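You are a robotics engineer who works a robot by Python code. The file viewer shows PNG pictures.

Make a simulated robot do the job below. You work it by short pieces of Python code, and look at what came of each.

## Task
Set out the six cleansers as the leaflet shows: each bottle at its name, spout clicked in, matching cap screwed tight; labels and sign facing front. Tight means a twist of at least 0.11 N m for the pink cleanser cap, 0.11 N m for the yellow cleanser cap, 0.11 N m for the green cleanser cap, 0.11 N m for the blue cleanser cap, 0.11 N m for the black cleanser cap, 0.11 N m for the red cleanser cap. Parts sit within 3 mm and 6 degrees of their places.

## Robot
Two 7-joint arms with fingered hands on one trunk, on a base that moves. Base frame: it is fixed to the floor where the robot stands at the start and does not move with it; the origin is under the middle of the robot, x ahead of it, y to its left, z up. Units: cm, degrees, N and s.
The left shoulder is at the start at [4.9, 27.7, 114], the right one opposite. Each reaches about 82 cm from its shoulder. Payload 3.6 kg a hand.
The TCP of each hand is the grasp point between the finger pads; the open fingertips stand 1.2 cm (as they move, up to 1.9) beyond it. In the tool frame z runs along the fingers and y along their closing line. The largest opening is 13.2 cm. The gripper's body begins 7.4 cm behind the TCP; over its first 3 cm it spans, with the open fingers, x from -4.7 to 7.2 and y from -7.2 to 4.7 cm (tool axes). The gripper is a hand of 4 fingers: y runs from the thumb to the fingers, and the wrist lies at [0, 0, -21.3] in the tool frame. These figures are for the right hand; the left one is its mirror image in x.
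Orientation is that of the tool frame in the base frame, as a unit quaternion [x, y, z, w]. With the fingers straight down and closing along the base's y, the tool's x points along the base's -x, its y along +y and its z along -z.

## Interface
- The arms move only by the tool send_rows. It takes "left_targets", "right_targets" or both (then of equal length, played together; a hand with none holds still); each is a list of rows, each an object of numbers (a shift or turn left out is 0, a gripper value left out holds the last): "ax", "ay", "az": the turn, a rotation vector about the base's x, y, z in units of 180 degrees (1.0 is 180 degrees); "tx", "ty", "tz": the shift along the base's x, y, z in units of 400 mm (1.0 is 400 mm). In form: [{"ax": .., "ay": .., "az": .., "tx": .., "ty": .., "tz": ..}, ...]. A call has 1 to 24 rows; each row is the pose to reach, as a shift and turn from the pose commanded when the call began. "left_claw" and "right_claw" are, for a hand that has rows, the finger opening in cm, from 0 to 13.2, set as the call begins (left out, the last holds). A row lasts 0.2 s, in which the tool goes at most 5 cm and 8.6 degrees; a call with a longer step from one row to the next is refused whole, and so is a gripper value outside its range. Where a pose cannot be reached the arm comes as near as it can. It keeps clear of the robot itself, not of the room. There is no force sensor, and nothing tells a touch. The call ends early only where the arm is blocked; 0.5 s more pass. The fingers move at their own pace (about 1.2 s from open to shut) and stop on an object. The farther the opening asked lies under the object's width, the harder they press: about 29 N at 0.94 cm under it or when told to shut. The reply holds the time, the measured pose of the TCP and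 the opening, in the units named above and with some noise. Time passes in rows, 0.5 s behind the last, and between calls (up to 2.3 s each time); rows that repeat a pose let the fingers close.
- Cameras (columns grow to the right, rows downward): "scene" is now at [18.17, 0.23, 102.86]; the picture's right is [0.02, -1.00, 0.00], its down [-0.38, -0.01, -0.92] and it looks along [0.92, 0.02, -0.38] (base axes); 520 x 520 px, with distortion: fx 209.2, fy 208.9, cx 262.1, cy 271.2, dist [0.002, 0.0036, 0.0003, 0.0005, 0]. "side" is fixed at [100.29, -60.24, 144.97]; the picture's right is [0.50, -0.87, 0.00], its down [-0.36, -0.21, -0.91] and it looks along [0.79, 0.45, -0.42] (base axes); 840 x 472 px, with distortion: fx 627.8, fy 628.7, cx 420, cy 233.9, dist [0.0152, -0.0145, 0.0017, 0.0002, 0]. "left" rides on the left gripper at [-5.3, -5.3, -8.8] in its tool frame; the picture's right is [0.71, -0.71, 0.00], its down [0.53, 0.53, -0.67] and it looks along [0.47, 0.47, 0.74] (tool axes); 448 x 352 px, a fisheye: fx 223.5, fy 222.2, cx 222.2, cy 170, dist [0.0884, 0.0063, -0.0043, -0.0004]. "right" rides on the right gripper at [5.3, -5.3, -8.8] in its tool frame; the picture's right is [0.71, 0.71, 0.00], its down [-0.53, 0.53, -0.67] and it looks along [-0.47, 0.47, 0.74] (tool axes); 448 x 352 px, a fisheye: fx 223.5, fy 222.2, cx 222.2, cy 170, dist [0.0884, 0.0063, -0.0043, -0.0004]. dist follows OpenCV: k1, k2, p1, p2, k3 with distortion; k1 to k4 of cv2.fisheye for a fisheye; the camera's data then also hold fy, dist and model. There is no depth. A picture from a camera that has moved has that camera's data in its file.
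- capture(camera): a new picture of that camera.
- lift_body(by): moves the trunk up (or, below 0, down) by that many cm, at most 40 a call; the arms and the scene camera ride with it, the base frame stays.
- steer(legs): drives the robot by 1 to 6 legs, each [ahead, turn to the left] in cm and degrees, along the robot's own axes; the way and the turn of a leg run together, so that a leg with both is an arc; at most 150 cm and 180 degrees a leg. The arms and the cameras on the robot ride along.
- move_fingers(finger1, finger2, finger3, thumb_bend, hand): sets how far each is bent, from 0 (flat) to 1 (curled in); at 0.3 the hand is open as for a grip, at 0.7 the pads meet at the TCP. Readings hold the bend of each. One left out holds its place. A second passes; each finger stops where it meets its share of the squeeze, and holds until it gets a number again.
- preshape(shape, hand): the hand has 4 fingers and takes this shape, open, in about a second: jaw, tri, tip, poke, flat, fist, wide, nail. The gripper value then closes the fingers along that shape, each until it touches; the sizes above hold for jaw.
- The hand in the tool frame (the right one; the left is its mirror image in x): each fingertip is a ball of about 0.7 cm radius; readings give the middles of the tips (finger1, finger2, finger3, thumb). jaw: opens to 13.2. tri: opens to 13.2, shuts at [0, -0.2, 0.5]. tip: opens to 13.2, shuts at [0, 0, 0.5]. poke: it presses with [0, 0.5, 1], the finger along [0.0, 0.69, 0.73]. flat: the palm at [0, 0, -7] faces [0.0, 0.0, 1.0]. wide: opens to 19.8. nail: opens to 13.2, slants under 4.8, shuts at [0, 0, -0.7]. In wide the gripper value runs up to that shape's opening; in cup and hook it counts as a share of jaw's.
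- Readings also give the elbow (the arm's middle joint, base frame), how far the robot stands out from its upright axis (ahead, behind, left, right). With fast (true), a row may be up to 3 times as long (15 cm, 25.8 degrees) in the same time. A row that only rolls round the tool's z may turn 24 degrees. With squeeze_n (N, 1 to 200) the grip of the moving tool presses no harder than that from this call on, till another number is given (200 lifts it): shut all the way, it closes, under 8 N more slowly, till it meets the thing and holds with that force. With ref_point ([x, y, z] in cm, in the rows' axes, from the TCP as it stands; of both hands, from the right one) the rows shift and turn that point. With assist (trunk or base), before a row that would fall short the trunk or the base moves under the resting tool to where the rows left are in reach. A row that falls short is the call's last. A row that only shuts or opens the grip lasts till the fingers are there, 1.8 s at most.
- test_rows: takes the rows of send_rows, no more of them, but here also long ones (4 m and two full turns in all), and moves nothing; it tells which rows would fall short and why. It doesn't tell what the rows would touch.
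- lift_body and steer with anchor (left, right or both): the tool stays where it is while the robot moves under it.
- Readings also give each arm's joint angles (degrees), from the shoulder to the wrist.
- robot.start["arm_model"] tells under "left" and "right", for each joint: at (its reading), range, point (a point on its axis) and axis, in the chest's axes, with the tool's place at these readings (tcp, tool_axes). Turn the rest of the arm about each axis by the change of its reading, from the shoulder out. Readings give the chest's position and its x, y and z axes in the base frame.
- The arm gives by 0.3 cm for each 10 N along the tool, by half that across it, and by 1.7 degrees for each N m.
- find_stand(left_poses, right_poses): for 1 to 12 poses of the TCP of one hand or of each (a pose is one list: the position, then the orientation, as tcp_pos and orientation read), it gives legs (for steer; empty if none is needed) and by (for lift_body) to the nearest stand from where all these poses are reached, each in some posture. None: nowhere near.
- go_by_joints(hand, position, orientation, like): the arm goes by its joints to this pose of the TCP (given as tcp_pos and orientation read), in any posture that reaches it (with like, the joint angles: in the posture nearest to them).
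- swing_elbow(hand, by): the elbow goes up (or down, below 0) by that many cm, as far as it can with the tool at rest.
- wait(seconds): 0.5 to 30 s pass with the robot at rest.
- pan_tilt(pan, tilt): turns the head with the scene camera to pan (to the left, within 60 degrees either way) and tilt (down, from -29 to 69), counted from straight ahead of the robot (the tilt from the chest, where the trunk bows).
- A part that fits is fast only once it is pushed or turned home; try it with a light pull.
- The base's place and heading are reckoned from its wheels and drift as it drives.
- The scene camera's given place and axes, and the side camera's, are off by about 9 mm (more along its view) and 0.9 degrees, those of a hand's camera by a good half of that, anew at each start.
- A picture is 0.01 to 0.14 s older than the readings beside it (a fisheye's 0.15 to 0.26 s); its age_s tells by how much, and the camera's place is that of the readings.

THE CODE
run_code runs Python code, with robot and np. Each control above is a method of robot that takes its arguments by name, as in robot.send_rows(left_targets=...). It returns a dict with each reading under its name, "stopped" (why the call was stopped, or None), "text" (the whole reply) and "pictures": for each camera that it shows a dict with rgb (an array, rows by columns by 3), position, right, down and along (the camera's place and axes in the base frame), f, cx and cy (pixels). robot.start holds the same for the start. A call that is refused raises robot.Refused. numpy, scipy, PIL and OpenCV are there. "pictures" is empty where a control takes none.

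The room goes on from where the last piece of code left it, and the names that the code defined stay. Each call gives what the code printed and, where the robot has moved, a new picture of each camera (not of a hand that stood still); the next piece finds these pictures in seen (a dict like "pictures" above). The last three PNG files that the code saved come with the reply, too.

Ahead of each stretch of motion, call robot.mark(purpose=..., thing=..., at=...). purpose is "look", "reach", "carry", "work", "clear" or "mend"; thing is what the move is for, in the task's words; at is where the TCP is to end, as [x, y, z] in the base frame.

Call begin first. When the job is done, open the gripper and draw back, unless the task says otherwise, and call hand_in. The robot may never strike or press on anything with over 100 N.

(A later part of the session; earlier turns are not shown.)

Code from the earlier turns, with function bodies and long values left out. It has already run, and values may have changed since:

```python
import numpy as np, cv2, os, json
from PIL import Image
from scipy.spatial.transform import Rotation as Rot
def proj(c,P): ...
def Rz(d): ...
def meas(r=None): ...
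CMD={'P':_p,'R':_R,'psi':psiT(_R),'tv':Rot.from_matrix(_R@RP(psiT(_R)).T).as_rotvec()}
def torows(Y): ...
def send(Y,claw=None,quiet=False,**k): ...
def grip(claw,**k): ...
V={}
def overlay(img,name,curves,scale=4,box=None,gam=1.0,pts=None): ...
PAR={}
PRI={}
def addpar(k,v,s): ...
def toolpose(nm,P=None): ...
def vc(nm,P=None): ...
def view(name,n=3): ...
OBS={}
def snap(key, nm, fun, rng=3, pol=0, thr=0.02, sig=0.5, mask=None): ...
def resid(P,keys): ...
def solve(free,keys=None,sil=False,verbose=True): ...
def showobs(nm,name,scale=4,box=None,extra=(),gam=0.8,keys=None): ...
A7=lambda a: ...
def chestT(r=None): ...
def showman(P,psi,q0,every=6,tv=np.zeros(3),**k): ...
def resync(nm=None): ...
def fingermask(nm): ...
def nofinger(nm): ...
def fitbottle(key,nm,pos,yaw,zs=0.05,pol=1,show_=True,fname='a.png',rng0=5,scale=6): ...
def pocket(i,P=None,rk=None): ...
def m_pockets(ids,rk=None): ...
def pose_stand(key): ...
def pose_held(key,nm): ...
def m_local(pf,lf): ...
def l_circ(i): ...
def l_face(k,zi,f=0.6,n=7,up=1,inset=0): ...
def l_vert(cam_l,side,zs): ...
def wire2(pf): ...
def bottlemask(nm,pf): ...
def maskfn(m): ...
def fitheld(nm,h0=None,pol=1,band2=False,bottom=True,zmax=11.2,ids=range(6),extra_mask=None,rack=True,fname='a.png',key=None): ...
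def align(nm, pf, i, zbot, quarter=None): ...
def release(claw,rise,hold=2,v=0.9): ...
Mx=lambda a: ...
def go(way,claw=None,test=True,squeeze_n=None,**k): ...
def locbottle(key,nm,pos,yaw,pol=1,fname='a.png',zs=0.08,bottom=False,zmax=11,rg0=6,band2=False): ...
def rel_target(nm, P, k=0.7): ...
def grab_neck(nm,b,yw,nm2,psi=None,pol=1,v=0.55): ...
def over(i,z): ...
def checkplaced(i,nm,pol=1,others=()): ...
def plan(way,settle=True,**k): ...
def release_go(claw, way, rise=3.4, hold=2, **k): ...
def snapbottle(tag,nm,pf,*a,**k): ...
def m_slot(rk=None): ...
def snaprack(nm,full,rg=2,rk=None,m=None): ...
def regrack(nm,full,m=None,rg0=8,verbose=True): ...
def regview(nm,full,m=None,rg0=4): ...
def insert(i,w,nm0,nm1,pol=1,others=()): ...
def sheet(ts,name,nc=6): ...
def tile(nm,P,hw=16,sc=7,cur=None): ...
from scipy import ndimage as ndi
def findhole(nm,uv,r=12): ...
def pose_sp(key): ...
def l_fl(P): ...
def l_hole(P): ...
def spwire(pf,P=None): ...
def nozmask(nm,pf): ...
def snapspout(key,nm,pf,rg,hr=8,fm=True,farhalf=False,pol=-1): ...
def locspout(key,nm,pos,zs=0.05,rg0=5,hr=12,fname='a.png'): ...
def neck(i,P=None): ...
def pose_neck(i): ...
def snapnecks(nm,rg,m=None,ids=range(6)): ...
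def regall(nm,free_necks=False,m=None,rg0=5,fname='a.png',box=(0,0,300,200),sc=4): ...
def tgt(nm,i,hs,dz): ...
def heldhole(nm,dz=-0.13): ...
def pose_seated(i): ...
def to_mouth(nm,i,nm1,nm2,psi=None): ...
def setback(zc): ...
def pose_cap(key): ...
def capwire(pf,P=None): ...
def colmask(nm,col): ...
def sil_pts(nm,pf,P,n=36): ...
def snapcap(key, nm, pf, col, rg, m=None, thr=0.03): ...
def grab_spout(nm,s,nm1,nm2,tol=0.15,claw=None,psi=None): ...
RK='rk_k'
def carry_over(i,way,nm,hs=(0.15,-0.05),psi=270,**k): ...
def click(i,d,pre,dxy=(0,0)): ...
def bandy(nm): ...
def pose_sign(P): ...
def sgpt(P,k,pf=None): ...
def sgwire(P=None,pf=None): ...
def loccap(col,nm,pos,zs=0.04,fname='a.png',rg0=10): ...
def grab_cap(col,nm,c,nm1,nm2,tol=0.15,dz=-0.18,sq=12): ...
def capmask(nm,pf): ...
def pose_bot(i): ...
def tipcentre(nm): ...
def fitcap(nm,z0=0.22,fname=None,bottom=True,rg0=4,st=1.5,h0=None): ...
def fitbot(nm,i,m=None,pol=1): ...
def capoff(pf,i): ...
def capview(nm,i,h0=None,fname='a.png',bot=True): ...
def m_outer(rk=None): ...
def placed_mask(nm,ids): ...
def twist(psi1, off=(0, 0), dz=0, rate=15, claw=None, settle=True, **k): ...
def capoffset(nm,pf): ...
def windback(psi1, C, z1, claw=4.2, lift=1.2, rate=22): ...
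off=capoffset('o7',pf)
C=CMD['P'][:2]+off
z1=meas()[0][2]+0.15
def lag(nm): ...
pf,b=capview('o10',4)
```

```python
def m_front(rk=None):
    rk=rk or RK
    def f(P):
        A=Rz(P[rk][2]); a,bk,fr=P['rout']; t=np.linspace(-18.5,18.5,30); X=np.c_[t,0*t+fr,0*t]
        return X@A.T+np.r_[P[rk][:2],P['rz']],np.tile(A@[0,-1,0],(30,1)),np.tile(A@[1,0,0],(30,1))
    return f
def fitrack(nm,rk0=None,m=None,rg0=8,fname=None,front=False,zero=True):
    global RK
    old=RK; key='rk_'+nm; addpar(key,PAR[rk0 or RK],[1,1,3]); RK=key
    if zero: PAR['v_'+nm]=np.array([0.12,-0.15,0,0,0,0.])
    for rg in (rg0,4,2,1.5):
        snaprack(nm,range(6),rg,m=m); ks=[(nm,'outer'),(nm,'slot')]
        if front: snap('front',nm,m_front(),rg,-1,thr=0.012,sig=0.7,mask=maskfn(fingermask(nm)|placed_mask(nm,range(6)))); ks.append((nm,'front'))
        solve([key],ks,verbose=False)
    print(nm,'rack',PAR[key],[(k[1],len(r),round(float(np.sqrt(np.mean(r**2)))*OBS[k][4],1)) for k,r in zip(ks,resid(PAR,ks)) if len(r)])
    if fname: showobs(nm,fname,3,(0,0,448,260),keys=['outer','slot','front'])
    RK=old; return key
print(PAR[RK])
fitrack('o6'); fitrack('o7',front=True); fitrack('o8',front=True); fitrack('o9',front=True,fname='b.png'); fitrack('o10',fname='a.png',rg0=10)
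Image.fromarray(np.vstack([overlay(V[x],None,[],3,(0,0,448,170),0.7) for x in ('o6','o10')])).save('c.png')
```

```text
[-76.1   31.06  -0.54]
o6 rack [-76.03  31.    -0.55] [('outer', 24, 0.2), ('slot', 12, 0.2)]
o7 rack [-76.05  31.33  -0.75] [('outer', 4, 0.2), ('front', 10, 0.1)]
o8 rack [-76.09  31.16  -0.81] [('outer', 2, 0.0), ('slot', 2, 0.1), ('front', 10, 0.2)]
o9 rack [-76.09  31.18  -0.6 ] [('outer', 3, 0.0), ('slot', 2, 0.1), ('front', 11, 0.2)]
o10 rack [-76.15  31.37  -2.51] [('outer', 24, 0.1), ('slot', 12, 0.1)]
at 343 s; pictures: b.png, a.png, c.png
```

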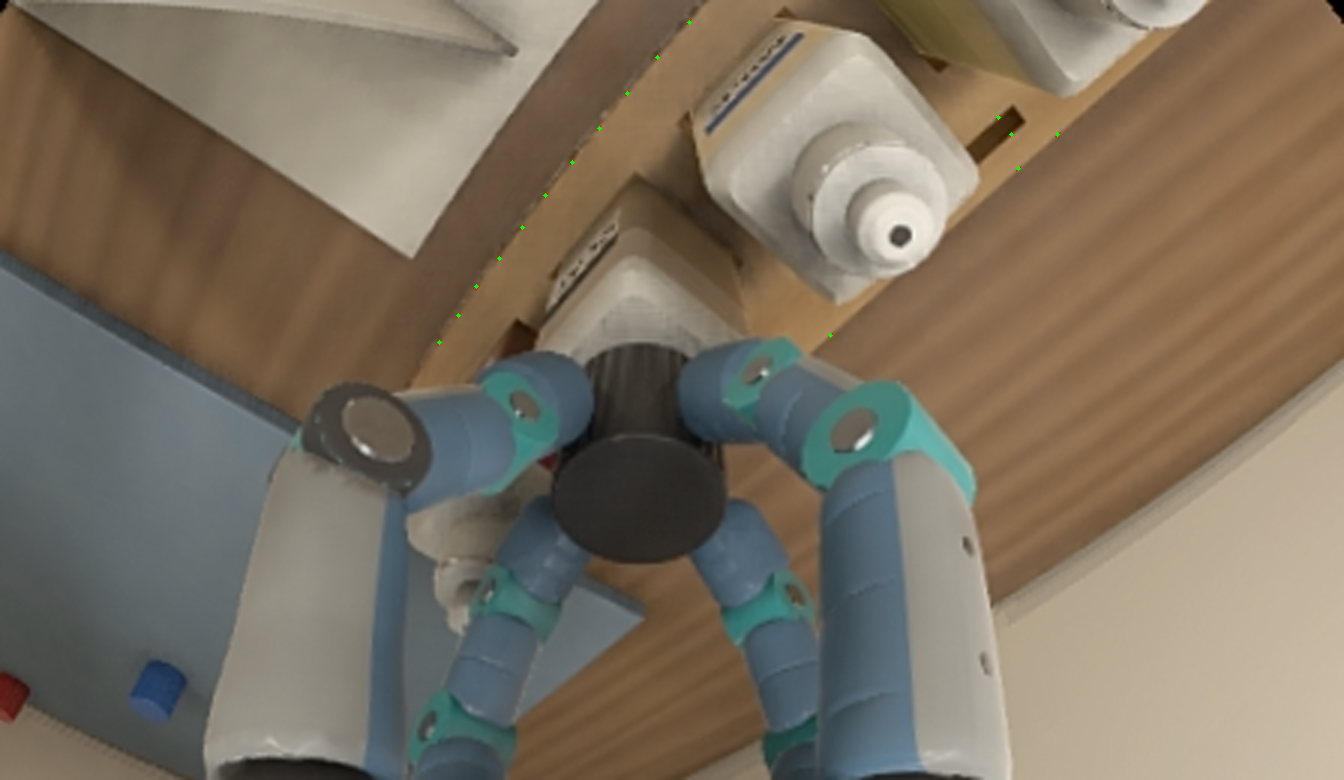

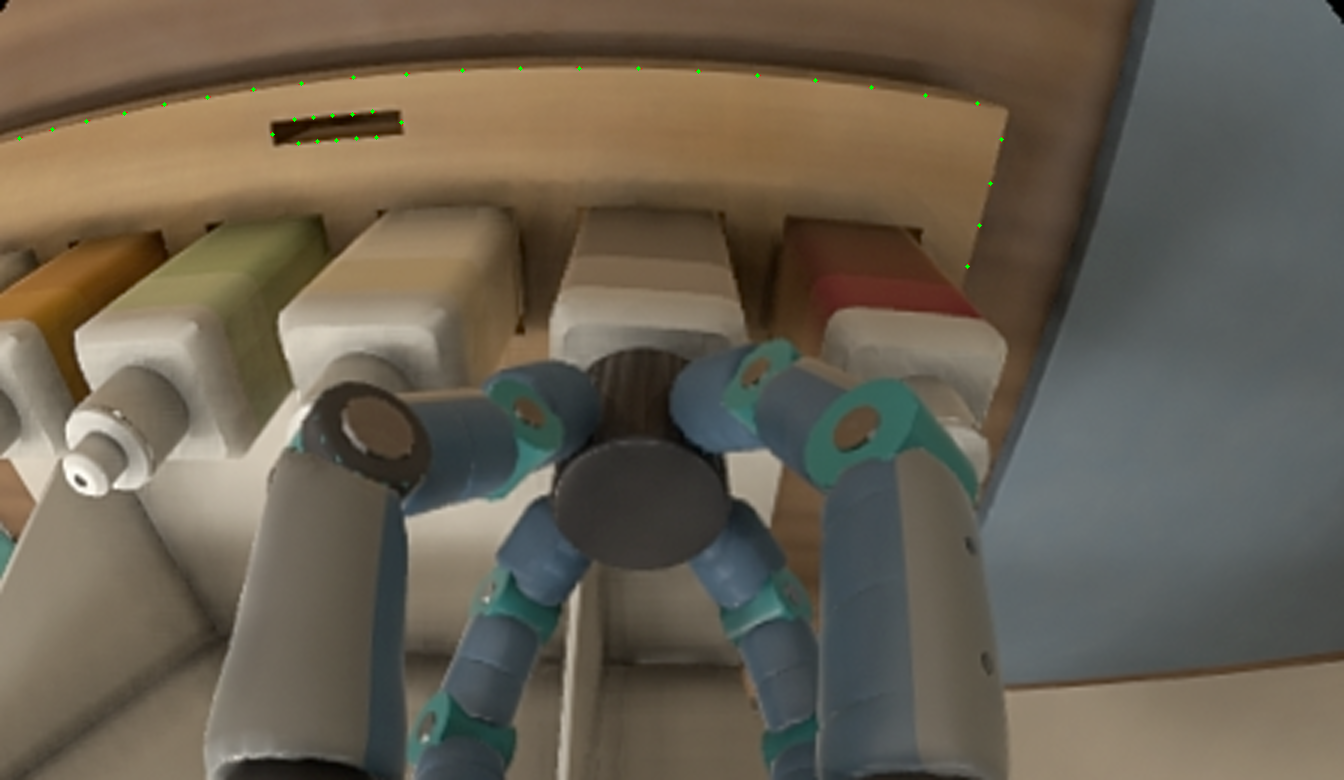

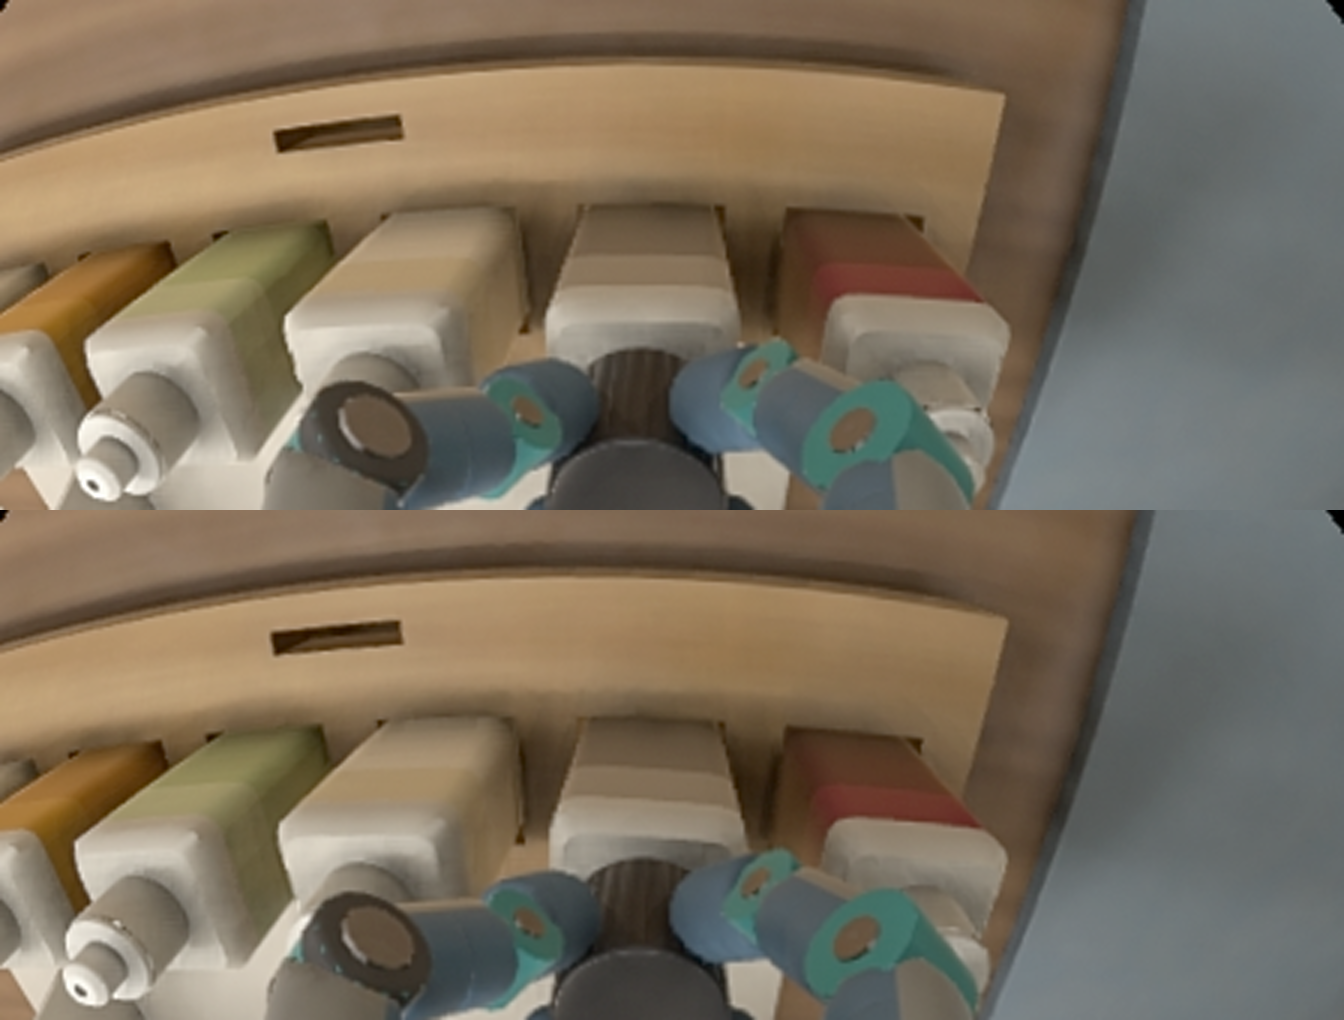

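```python
RK='rk_o10'; PAR['N4'][:]=0; PRI['N4'][0][:]=0
PAR['v_o10'][:]=0; pf=fitcap('o10'); regall('o10',m=capmask('o10',pf),fname=None); fitbot('o10',4); capoff(pf,4)
def ribs(nm,pf,z=(1.2,2.9)):
    # brightness round the cap's side, by angle in the hand's frame
    p,R=pf(PAR); c=vc(nm); a=np.radians(np.arange(-26,26.1,0.5)); im=V[nm]['rgb'].astype(float).mean(2); out=0
    for zz in np.linspace(*z,14):
        uv=proj(c,p+np.c_[1.62*np.cos(a),1.62*np.sin(a),0*a-zz]@R.T); out=out+ndi.map_coordinates(im,[uv[:,1],uv[:,0]],order=3)
    out/=14; return out-ndi.gaussian_filter1d(out,10)
def ribplot(L,name='b.png'):
    im=np.full((130*len(L),1050,3),255,np.uint8)
    for k,(t,r) in enumerate(L):
        for x in range(0,1050,40): cv2.line(im,(x,130*k),(x,130*k+130),(225,225,225))
        cv2.polylines(im,[np.c_[np.arange(len(r))*10,130*k+65-r/np.abs(r).max()*55].astype(np.int32)],False,(0,0,200),2); cv2.putText(im,t,(3,130*k+14),0,0.5,(0,0,0))
    Image.fromarray(im).save(name)
view('o10b',12); PAR['h_o10b']=PAR['h_o10'].copy(); r0=ribs('o10b',pose_held('h_o10b','o10b'))
twist(266,capoffset('o10',pf),dz=0,rate=2)
view('o11',12); pf=fitcap('o11'); lag('o11'); fitrack('o11'); r1=ribs('o11',pf)
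ribplot([(x,ribs(x,pose_held('h_'+x,x))) for x in ('o5','o6','o7','o9','o10b','o11')])
Image.fromarray(np.hstack([overlay(V[x],None,[],7,(170,65,255,195),0.5) for x in ('o10b','o11')])).save('a.png')
```

```text
h_o10 [-0.19 -0.08  0.35 -0.18  0.77] tips [-0.16 -0.11] [('ct', 20, 0.4), ('cn', 9, 0.2), ('cb', 9, 0.1)]
o10 view [ 0.12 -0.15  0.01 -0.02 -0.01  0.  ] [('outer', 24, 0.1), ('slot', 12, 0.1)]
N 4 [ 0.01 -0.03  0.02] [-1.36] [('t.b2', 7, 0.3), ('t.v-1', 12, 0.2), ('t.v1', 12, 0.2)]
cap bottom - neck [ 0.01  0.04 -1.11] top [-0.02  0.09  2.03]
rows 4
t 343.9 tcp [-66.81  31.56 100.35] psi 266.3 err [ 0.11  0.15 -0.1 ] [ 0.2 -0.3  0.3] w 2.61 elbow [-40.  23. 127.] q [26, 76, -36, 98, -103, 81, 37] 
h_o11 [-0.2  -0.08  0.35 -0.08  1.1 ] tips [-0.16 -0.11] [('ct', 20, 0.4), ('cn', 9, 0.2), ('cb', 9, 0.1)]
o11 lag deg [ 0.15 -0.29  0.25] [ 0.19 -0.28  0.27] pos err [-0.07  0.03  0.02] z 100.47 tips [[1.89, -0.03, 0.48], [-0.07, 2.19, 0.52], [-1.97, 0.01, 0.48], [0.03, -1.81, 0.46]] 2.61
o11 rack [-76.13  31.2   -1.08] [('outer', 24, 0.1), ('slot', 12, 0.1)]
at 344 s; pictures: scene, right, side, b.png, a.png
```

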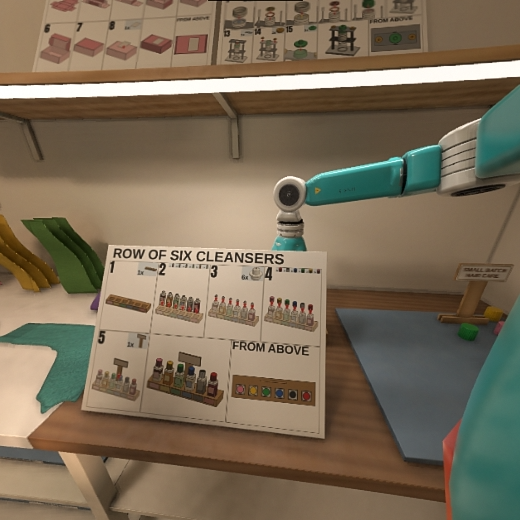

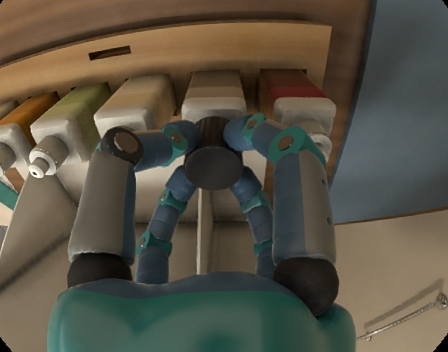

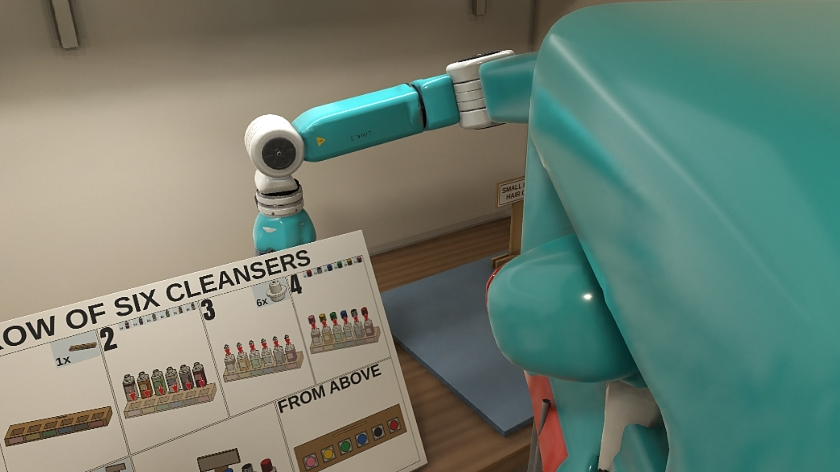

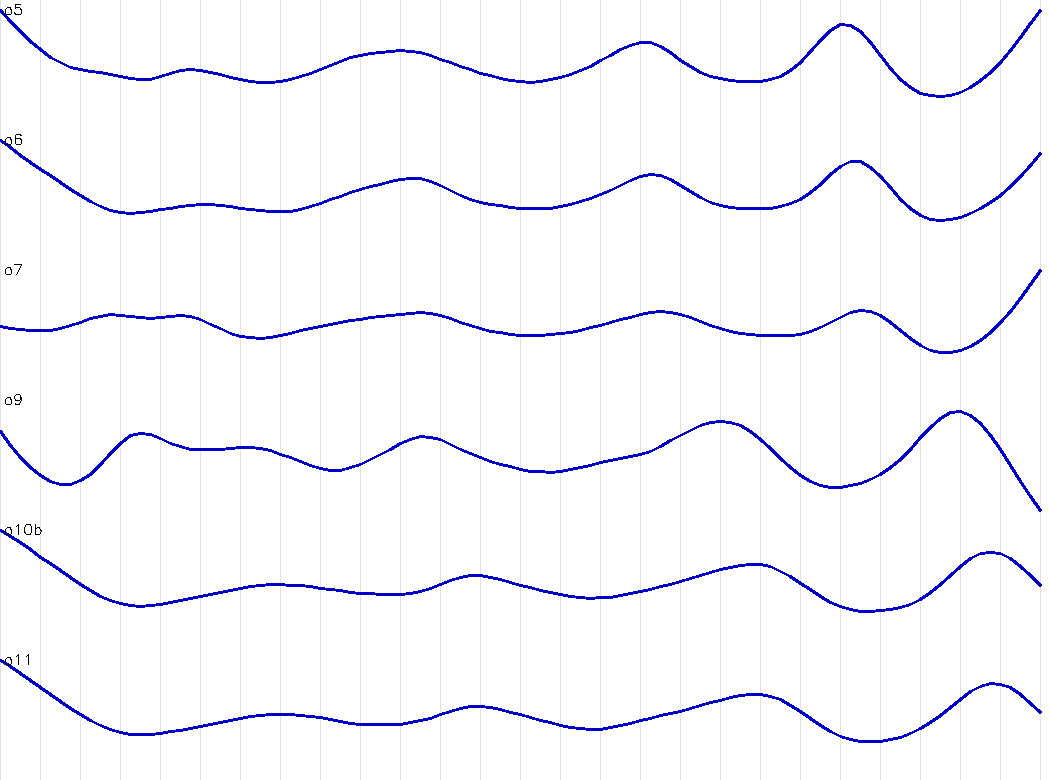

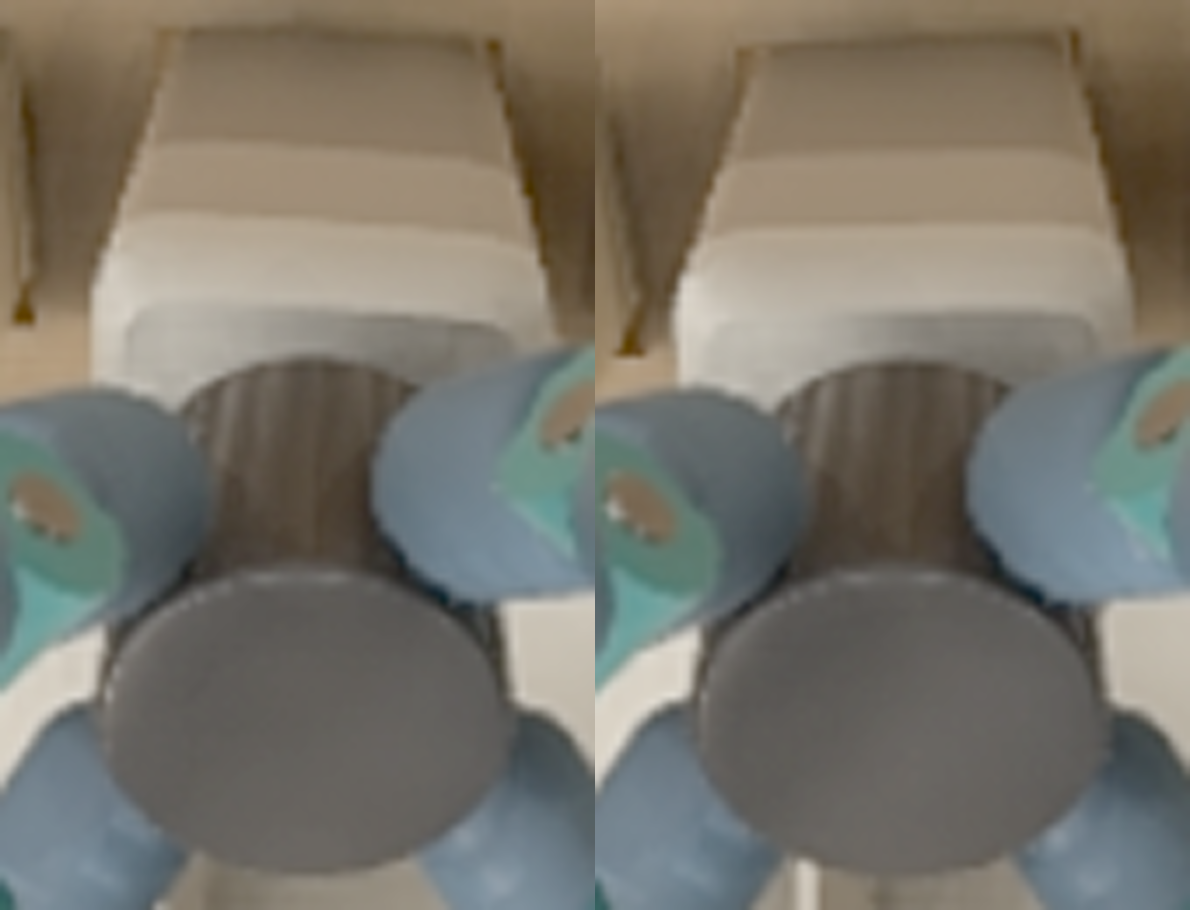

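```python
RK='rk_k'; PAR['N4'][:]=[-0.07,-0.02,0]
def twist(psi1,off=(0,0),dz=0,rate=15,claw=None,settle=True,**k):
    # turn about the axis of the cap, which lies at off (table frame, now) from the TCP
    P=CMD['P'].copy(); p0=CMD['psi']; D=abs(psi1-p0); tail=[0.55,0.22,0.06,0.01] if settle else [0.5]
    n=max(0,int(np.ceil(D/rate-0.5-sum(tail)))); w_=np.r_[0.5,np.ones(n),tail]; s=np.cumsum(w_)/w_.sum()
    o=np.r_[off[:2],0]; Y=np.array([np.r_[P+o-Rz((psi1-p0)*a)@o+[0,0,dz*a],p0+(psi1-p0)*a,CMD['tv']] for a in s])
    t=robot.test_rows(right_targets=torows(Y[:24]))['text'].split('\n')[0]
    if not t.startswith('every'): raise RuntimeError(t)
    print('rows',len(Y)); return send(Y,claw,**k)
twist(180,capoffset('o11',pf),dz=-0.15)
view('o12',12); pf=fitcap('o12'); lag('o12'); fitrack('o12',front=True,fname='c.png'); capoff(pf,4)
ribplot([(x,ribs(x,pose_held('h_'+x,x))) for x in ('o11','o12')])
Image.fromarray(np.hstack([overlay(V[x],None,[],7,(170,65,255,195),0.5) for x in ('o11','o12')])).save('a.png')
```

```text
rows 10
t 346.4 tcp [-66.86  31.51 100.51] psi 179.7 err [-0.2   0.23  0.21] [-0.2 -0.1 -0.3] w 2.6 elbow [-40.  22. 125.] q [21, 72, -28, 97, -107, 86, 122] 
h_o12 [-0.23 -0.06  0.33 -0.48 -0.25] tips [-0.16 -0.1 ] [('ct', 21, 0.3), ('cn', 9, 0.3), ('cb', 9, 0.1)]
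o12 lag deg [-0.26 -0.02 -0.29] [-0.24 -0.08 -0.31] pos err [-0.17  0.16  0.01] z 100.31 tips [[1.89, -0.03, 0.48], [-0.03, 2.17, 0.44], [-1.97, 0.01, 0.48], [0.03, -1.81, 0.46]] 2.6
o12 rack [-75.8   31.16  -0.52] [('outer', 15, 0.4), ('slot', 4, 0.1), ('front', 11, 0.3)]
cap bottom - neck [-0.06  0.25 -1.32] top [-0.08  0.29  1.82]
at 346 s; pictures: scene, right, side, c.png, b.png, a.png
```

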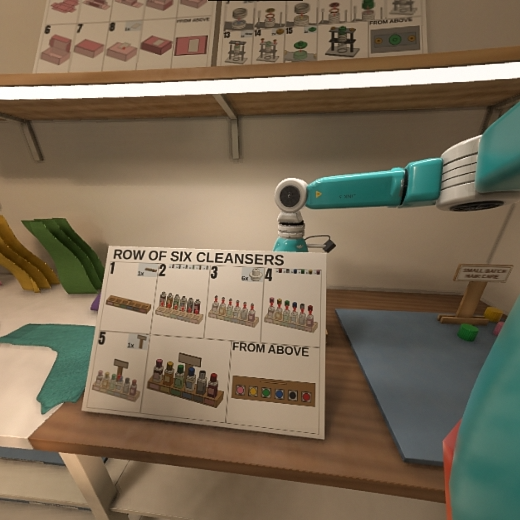

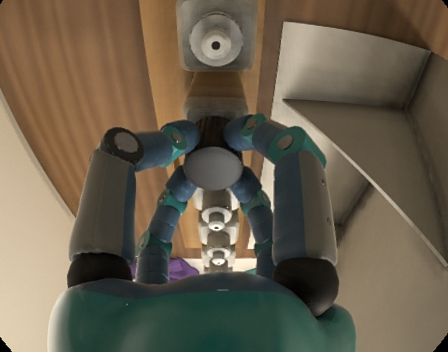

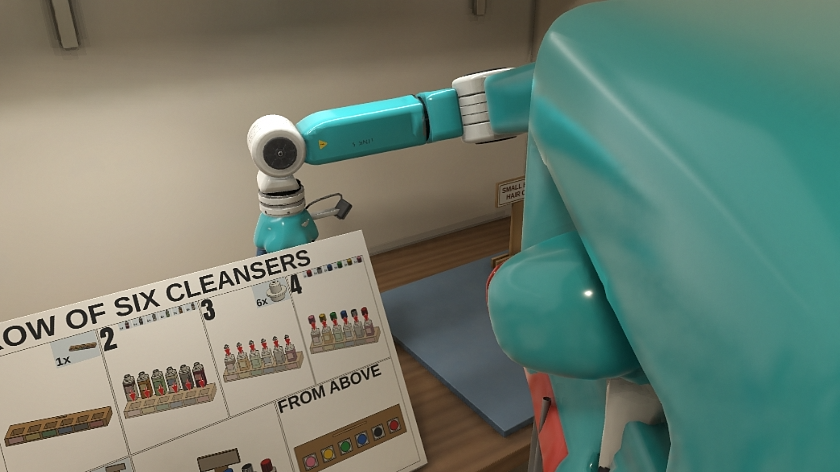

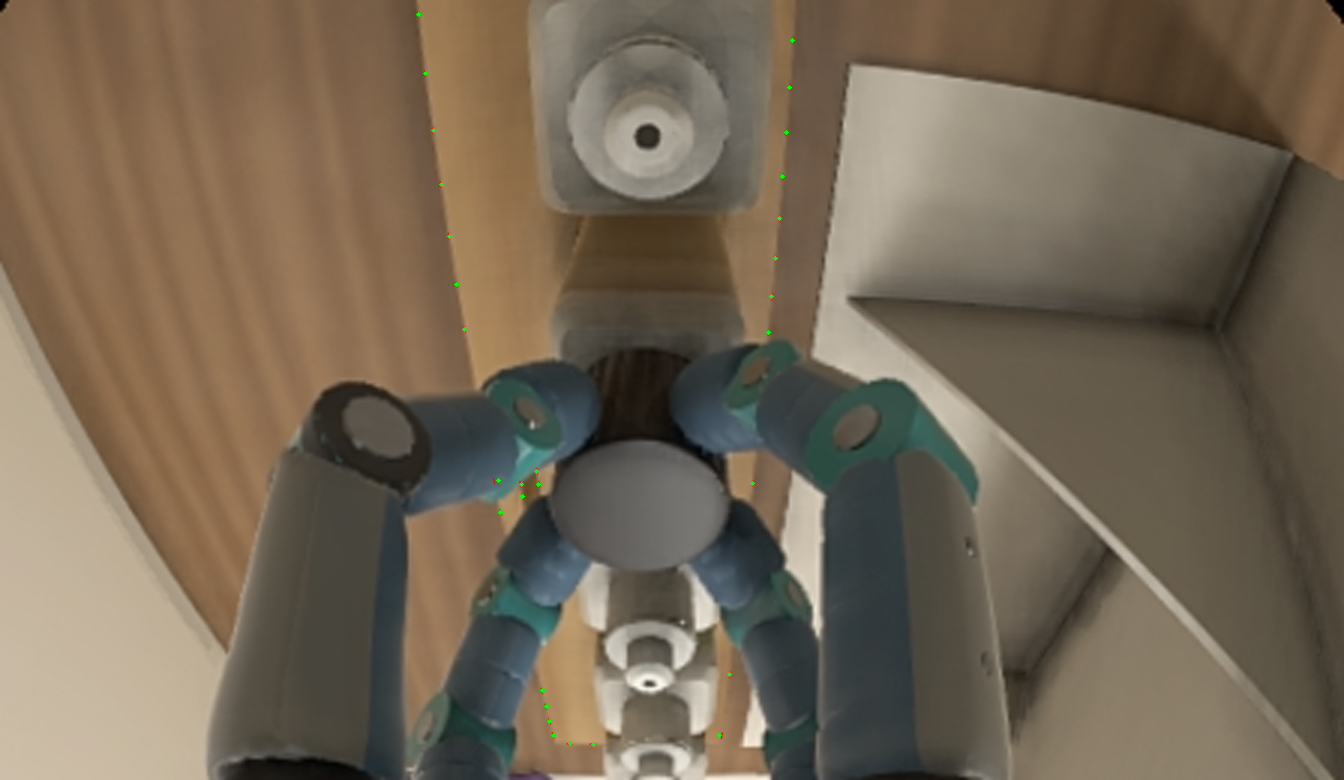

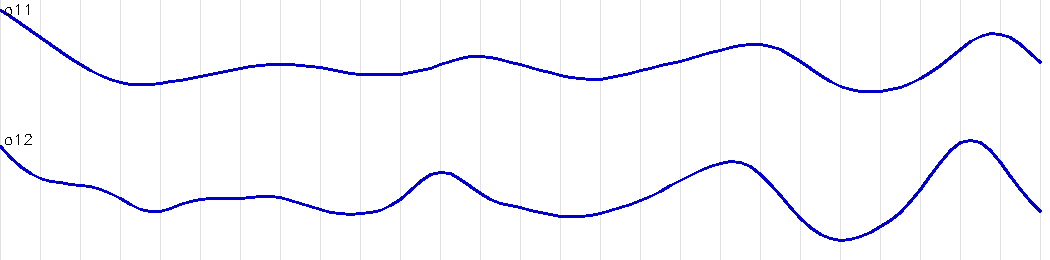

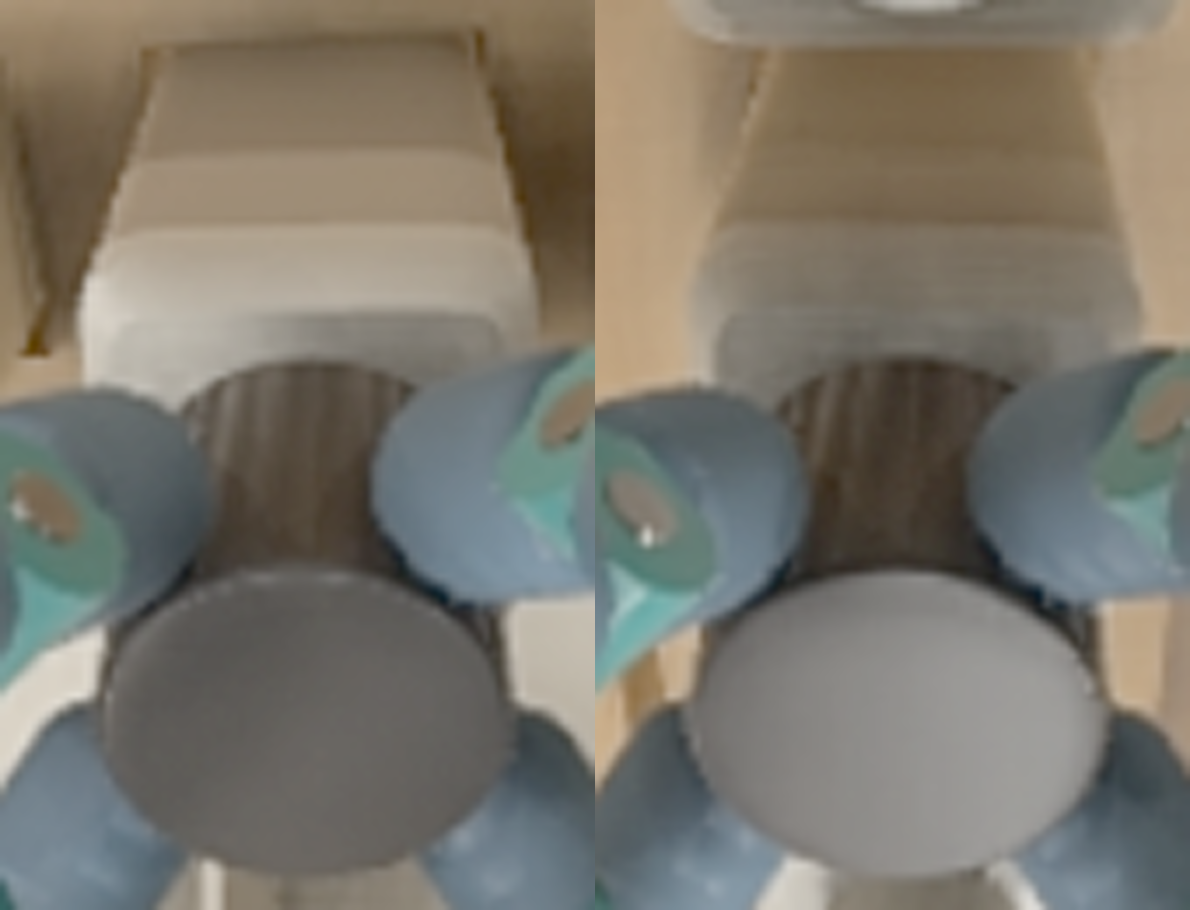

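```python
def ribshift(a,b):
    # turn of the cap in the hand between two views, from the same pose model
    pf=pose_held('h_'+a,a); ra=ribs(a,pf); PAR['h_tmp']=PAR['h_'+a].copy(); rb=ribs(b,pose_held('h_tmp',b)); m=slice(16,-16)
    sh=np.arange(-14,15); cc=[np.corrcoef(ra[m],np.roll(rb,-s)[m])[0,1] for s in sh]; k=int(np.argmax(cc)); print('rib shift deg',sh[k]*0.5,'corr',round(cc[k],2),'at 0:',round(cc[14],2)); ribplot([(a,ra),(b,rb)]); return sh[k]*0.5
twist(145,capoffset('o12',pf),dz=-0.03)
view('o13',12); pf=fitcap('o13'); lag('o13')
twist(140,capoffset('o13',pf),rate=3)
view('o14',12); pf=fitcap('o14'); lag('o14'); ribshift('o13','o14'); fitrack('o14',front=True)
Image.fromarray(np.hstack([overlay(V[x],None,[],7,(170,65,255,195),0.5) for x in ('o13','o14')])).save('a.png')
```

```text
rows 6
t 348.1 tcp [-66.75  31.29 100.25] psi 144.9 err [-0.09  0.14 -0.02] [-0.2 -0.1 -0.1] w 2.6 elbow [-39.  22. 124.] q [20, 70, -25, 98, -108, 88, 156] 
h_o13 [-0.18 -0.09  0.39 -0.15  0.11] tips [-0.13 -0.07] [('ct', 21, 0.4), ('cn', 9, 0.1), ('cb', 9, 0.1)]
o13 lag deg [-0.19 -0.08 -0.05] [-0.15 -0.05 -0.06] pos err [-0.02  0.2   0.08] z 100.35 tips [[1.89, -0.03, 0.48], [0.01, 2.09, 0.42], [-1.97, 0.01, 0.48], [0.03, -1.81, 0.46]] 2.6
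rows 6
t 349.8 tcp [-66.75  31.24 100.23] psi 140.0 err [-0.08  0.12 -0.04] [0. 0. 0.] w 2.66 elbow [-40.  22. 124.] q [19, 70, -24, 98, -109, 88, 161] 
h_o14 [-0.18 -0.11  0.39  0.2   0.17] tips [-0.13 -0.07] [('ct', 21, 0.4), ('cn', 9, 0.2), ('cb', 9, 0.5)]
o14 lag deg [-0.1  -0.01  0.01] [0.   0.   0.01] pos err [-0.05  0.07  0.02] z 100.29 tips [[1.89, -0.03, 0.48], [0.01, 2.09, 0.42], [-1.97, 0.01, 0.48], [0.03, -1.81, 0.46]] 2.66
rib shift deg 0.5 corr 0.98 at 0: 0.97
o14 rack [-76.11  31.12  -0.55] [('outer', 6, 0.1), ('front', 10, 0.1)]
at 350 s; pictures: scene, right, side, b.png, a.png
```

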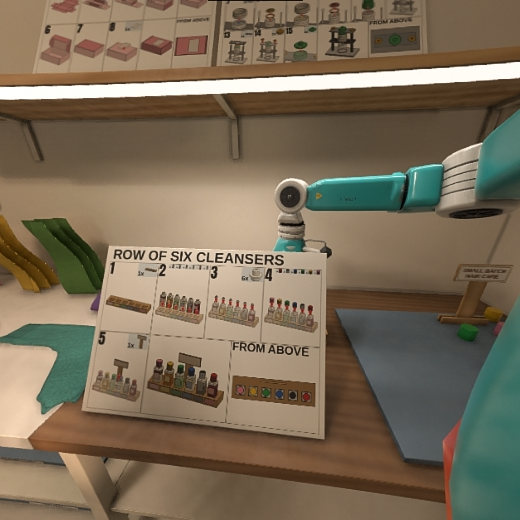

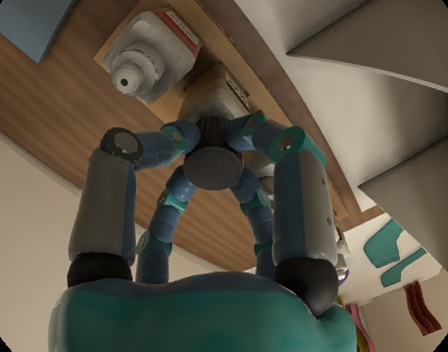

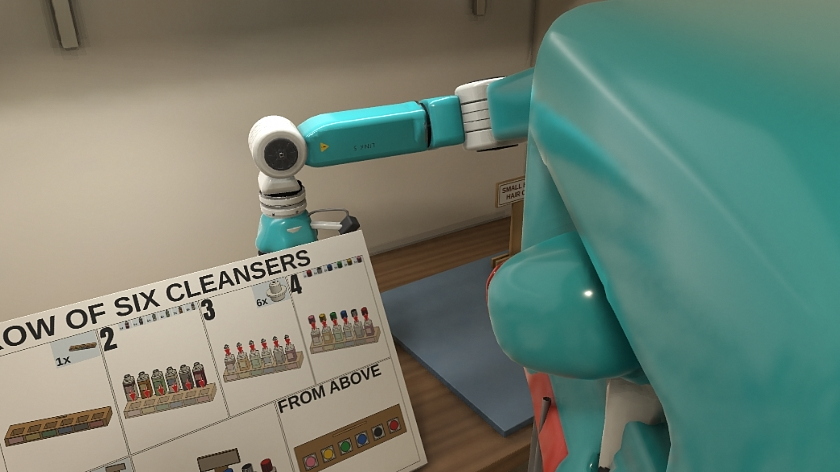

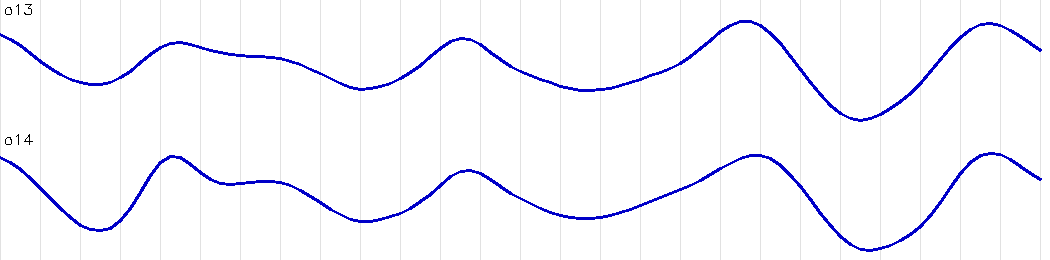

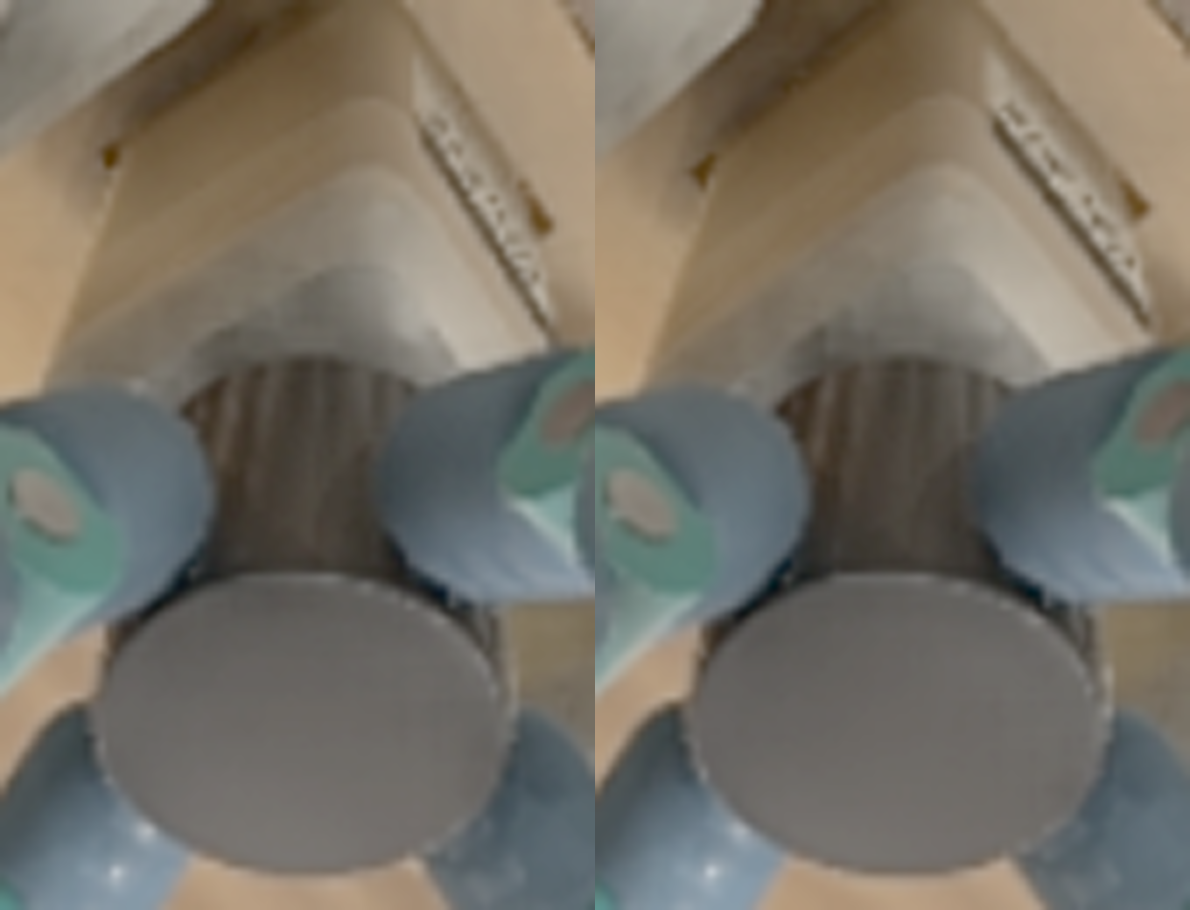

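```python
def regrip(psi1,nm0,nm1,nm2,claw=4.1,sq=12):
    pf=pose_held('h_'+nm0,nm0); C=CMD['P'][:2]+capoffset(nm0,pf); z1=meas()[0][2]+PAR['h_'+nm0][2]-0.2
    windback(psi1,C,z1,claw)
    view(nm1,4); pf=fitcap(nm1,h0=[0,0,0.2,0,0,0],rg0=6); o=capoffset(nm1,pf); print('off',o)
    if np.abs(o).max()>0.45 or not -0.1<PAR['h_'+nm1][2]<0.5: raise RuntimeError('off')
    if np.abs(o).max()>0.2: send(np.array([np.r_[CMD['P']+np.r_[o,0],CMD['psi'],CMD['tv']]]))
    grip(0,squeeze_n=sq); view(nm2,6); pf=fitcap(nm2); return capoffset(nm2,pf)
off=regrip(400,'o14','o15','o16')
twist(275,off,dz=-0.22)
view('o17',12); pf=fitcap('o17'); lag('o17')
twist(270,capoffset('o17',pf),rate=3)
pf,b=capview('o18',4); lag('o18'); ribshift('o17','o18'); fitrack('o18')
```

```text
rows 21 max step 21.166666666666686
t 354.9 tcp [-66.87  31.37 100.34] psi 40.1 err [ 0.    0.21 -0.08] [-0.1 -0.   0.1] w 4.08 elbow [-40.  23. 129.] q [29, 79, -42, 98, -100, 77, -96] 
h_o15 [-0.04 -0.01  0.29 -0.16  1.  ] tips [ 0.02 -0.02] [('ct', 21, 0.2), ('cn', 9, 0.5), ('cb', 9, 0.1)]
off [0.02 0.03]
t 356.0 tcp [-66.85  31.38 100.36] psi 40.0 err [ 0.02  0.21 -0.06] [ 0.  0. -0.] w 2.68 elbow [-40.  23. 129.] q [29, 79, -42, 98, -100, 77, -96] 
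h_o16 [-0.06 -0.02  0.34  0.31  0.86] tips [-0.08 -0.05] [('ct', 21, 0.2), ('cn', 9, 0.2), ('cb', 9, 0.1)]
rows 12
t 358.9 tcp [-66.94  31.45 100.18] psi 274.7 err [-0.07  0.18 -0.02] [-0.1 -0.1 -0.3] w 2.67 elbow [-39.  23. 127.] q [25, 75, -36, 98, -103, 81, 28] 
h_o17 [-0.11 -0.03  0.43  0.35  0.91] tips [-0.1  -0.01] [('ct', 21, 0.4), ('cn', 9, 0.4), ('cb', 9, 0.1)]
o17 lag deg [-0.14 -0.04 -0.17] [-0.09 -0.07 -0.25] pos err [-0.08 -0.04 -0.07] z 100.13 tips [[1.9, 0.01, 0.55], [-0.04, 2.02, 0.53], [-2.03, -0.05, 0.45], [0.0, -1.87, 0.45]] 2.67
rows 6
t 360.6 tcp [-66.8   31.35 100.18] psi 270.2 err [ 0.05  0.08 -0.02] [ 0.1 -0.1  0.2] w 2.61 elbow [-39.  23. 126.] q [24, 75, -34, 98, -104, 82, 33] 
h_o18 [-0.11 -0.02  0.41  0.34  0.62] tips [-0.1  -0.01] [('ct', 19, 0.2), ('cn', 9, 0.2), ('cb', 9, 0.1)]
o18 view [ 0.15 -0.18  0.03 -0.02 -0.02 -0.06] [('outer', 24, 0.1), ('slot', 12, 0.1)]
N 4 [ 0.01 -0.06  0.03] [-1.65] [('t.b2', 7, 0.4), ('t.v-1', 12, 0.3), ('t.v1', 12, 0.2)]
cap bottom - neck [-0.01  0.02 -1.37] top [0.   0.05 1.77]
o18 lag deg [ 0.1  -0.13  0.16] [ 0.07 -0.09  0.21] pos err [-0.09 -0.03 -0.02] z 100.18 tips [[1.9, 0.01, 0.55], [-0.04, 2.02, 0.53], [-2.03, -0.05, 0.45], [0.0, -1.87, 0.45]] 2.61
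rib shift deg 1.0 corr 0.99 at 0: 0.91
o18 rack [-76.13  31.08  -0.47] [('outer', 24, 0.1), ('slot', 12, 0.1)]
at 361 s; pictures: scene, right, side, a.png, b.png
```

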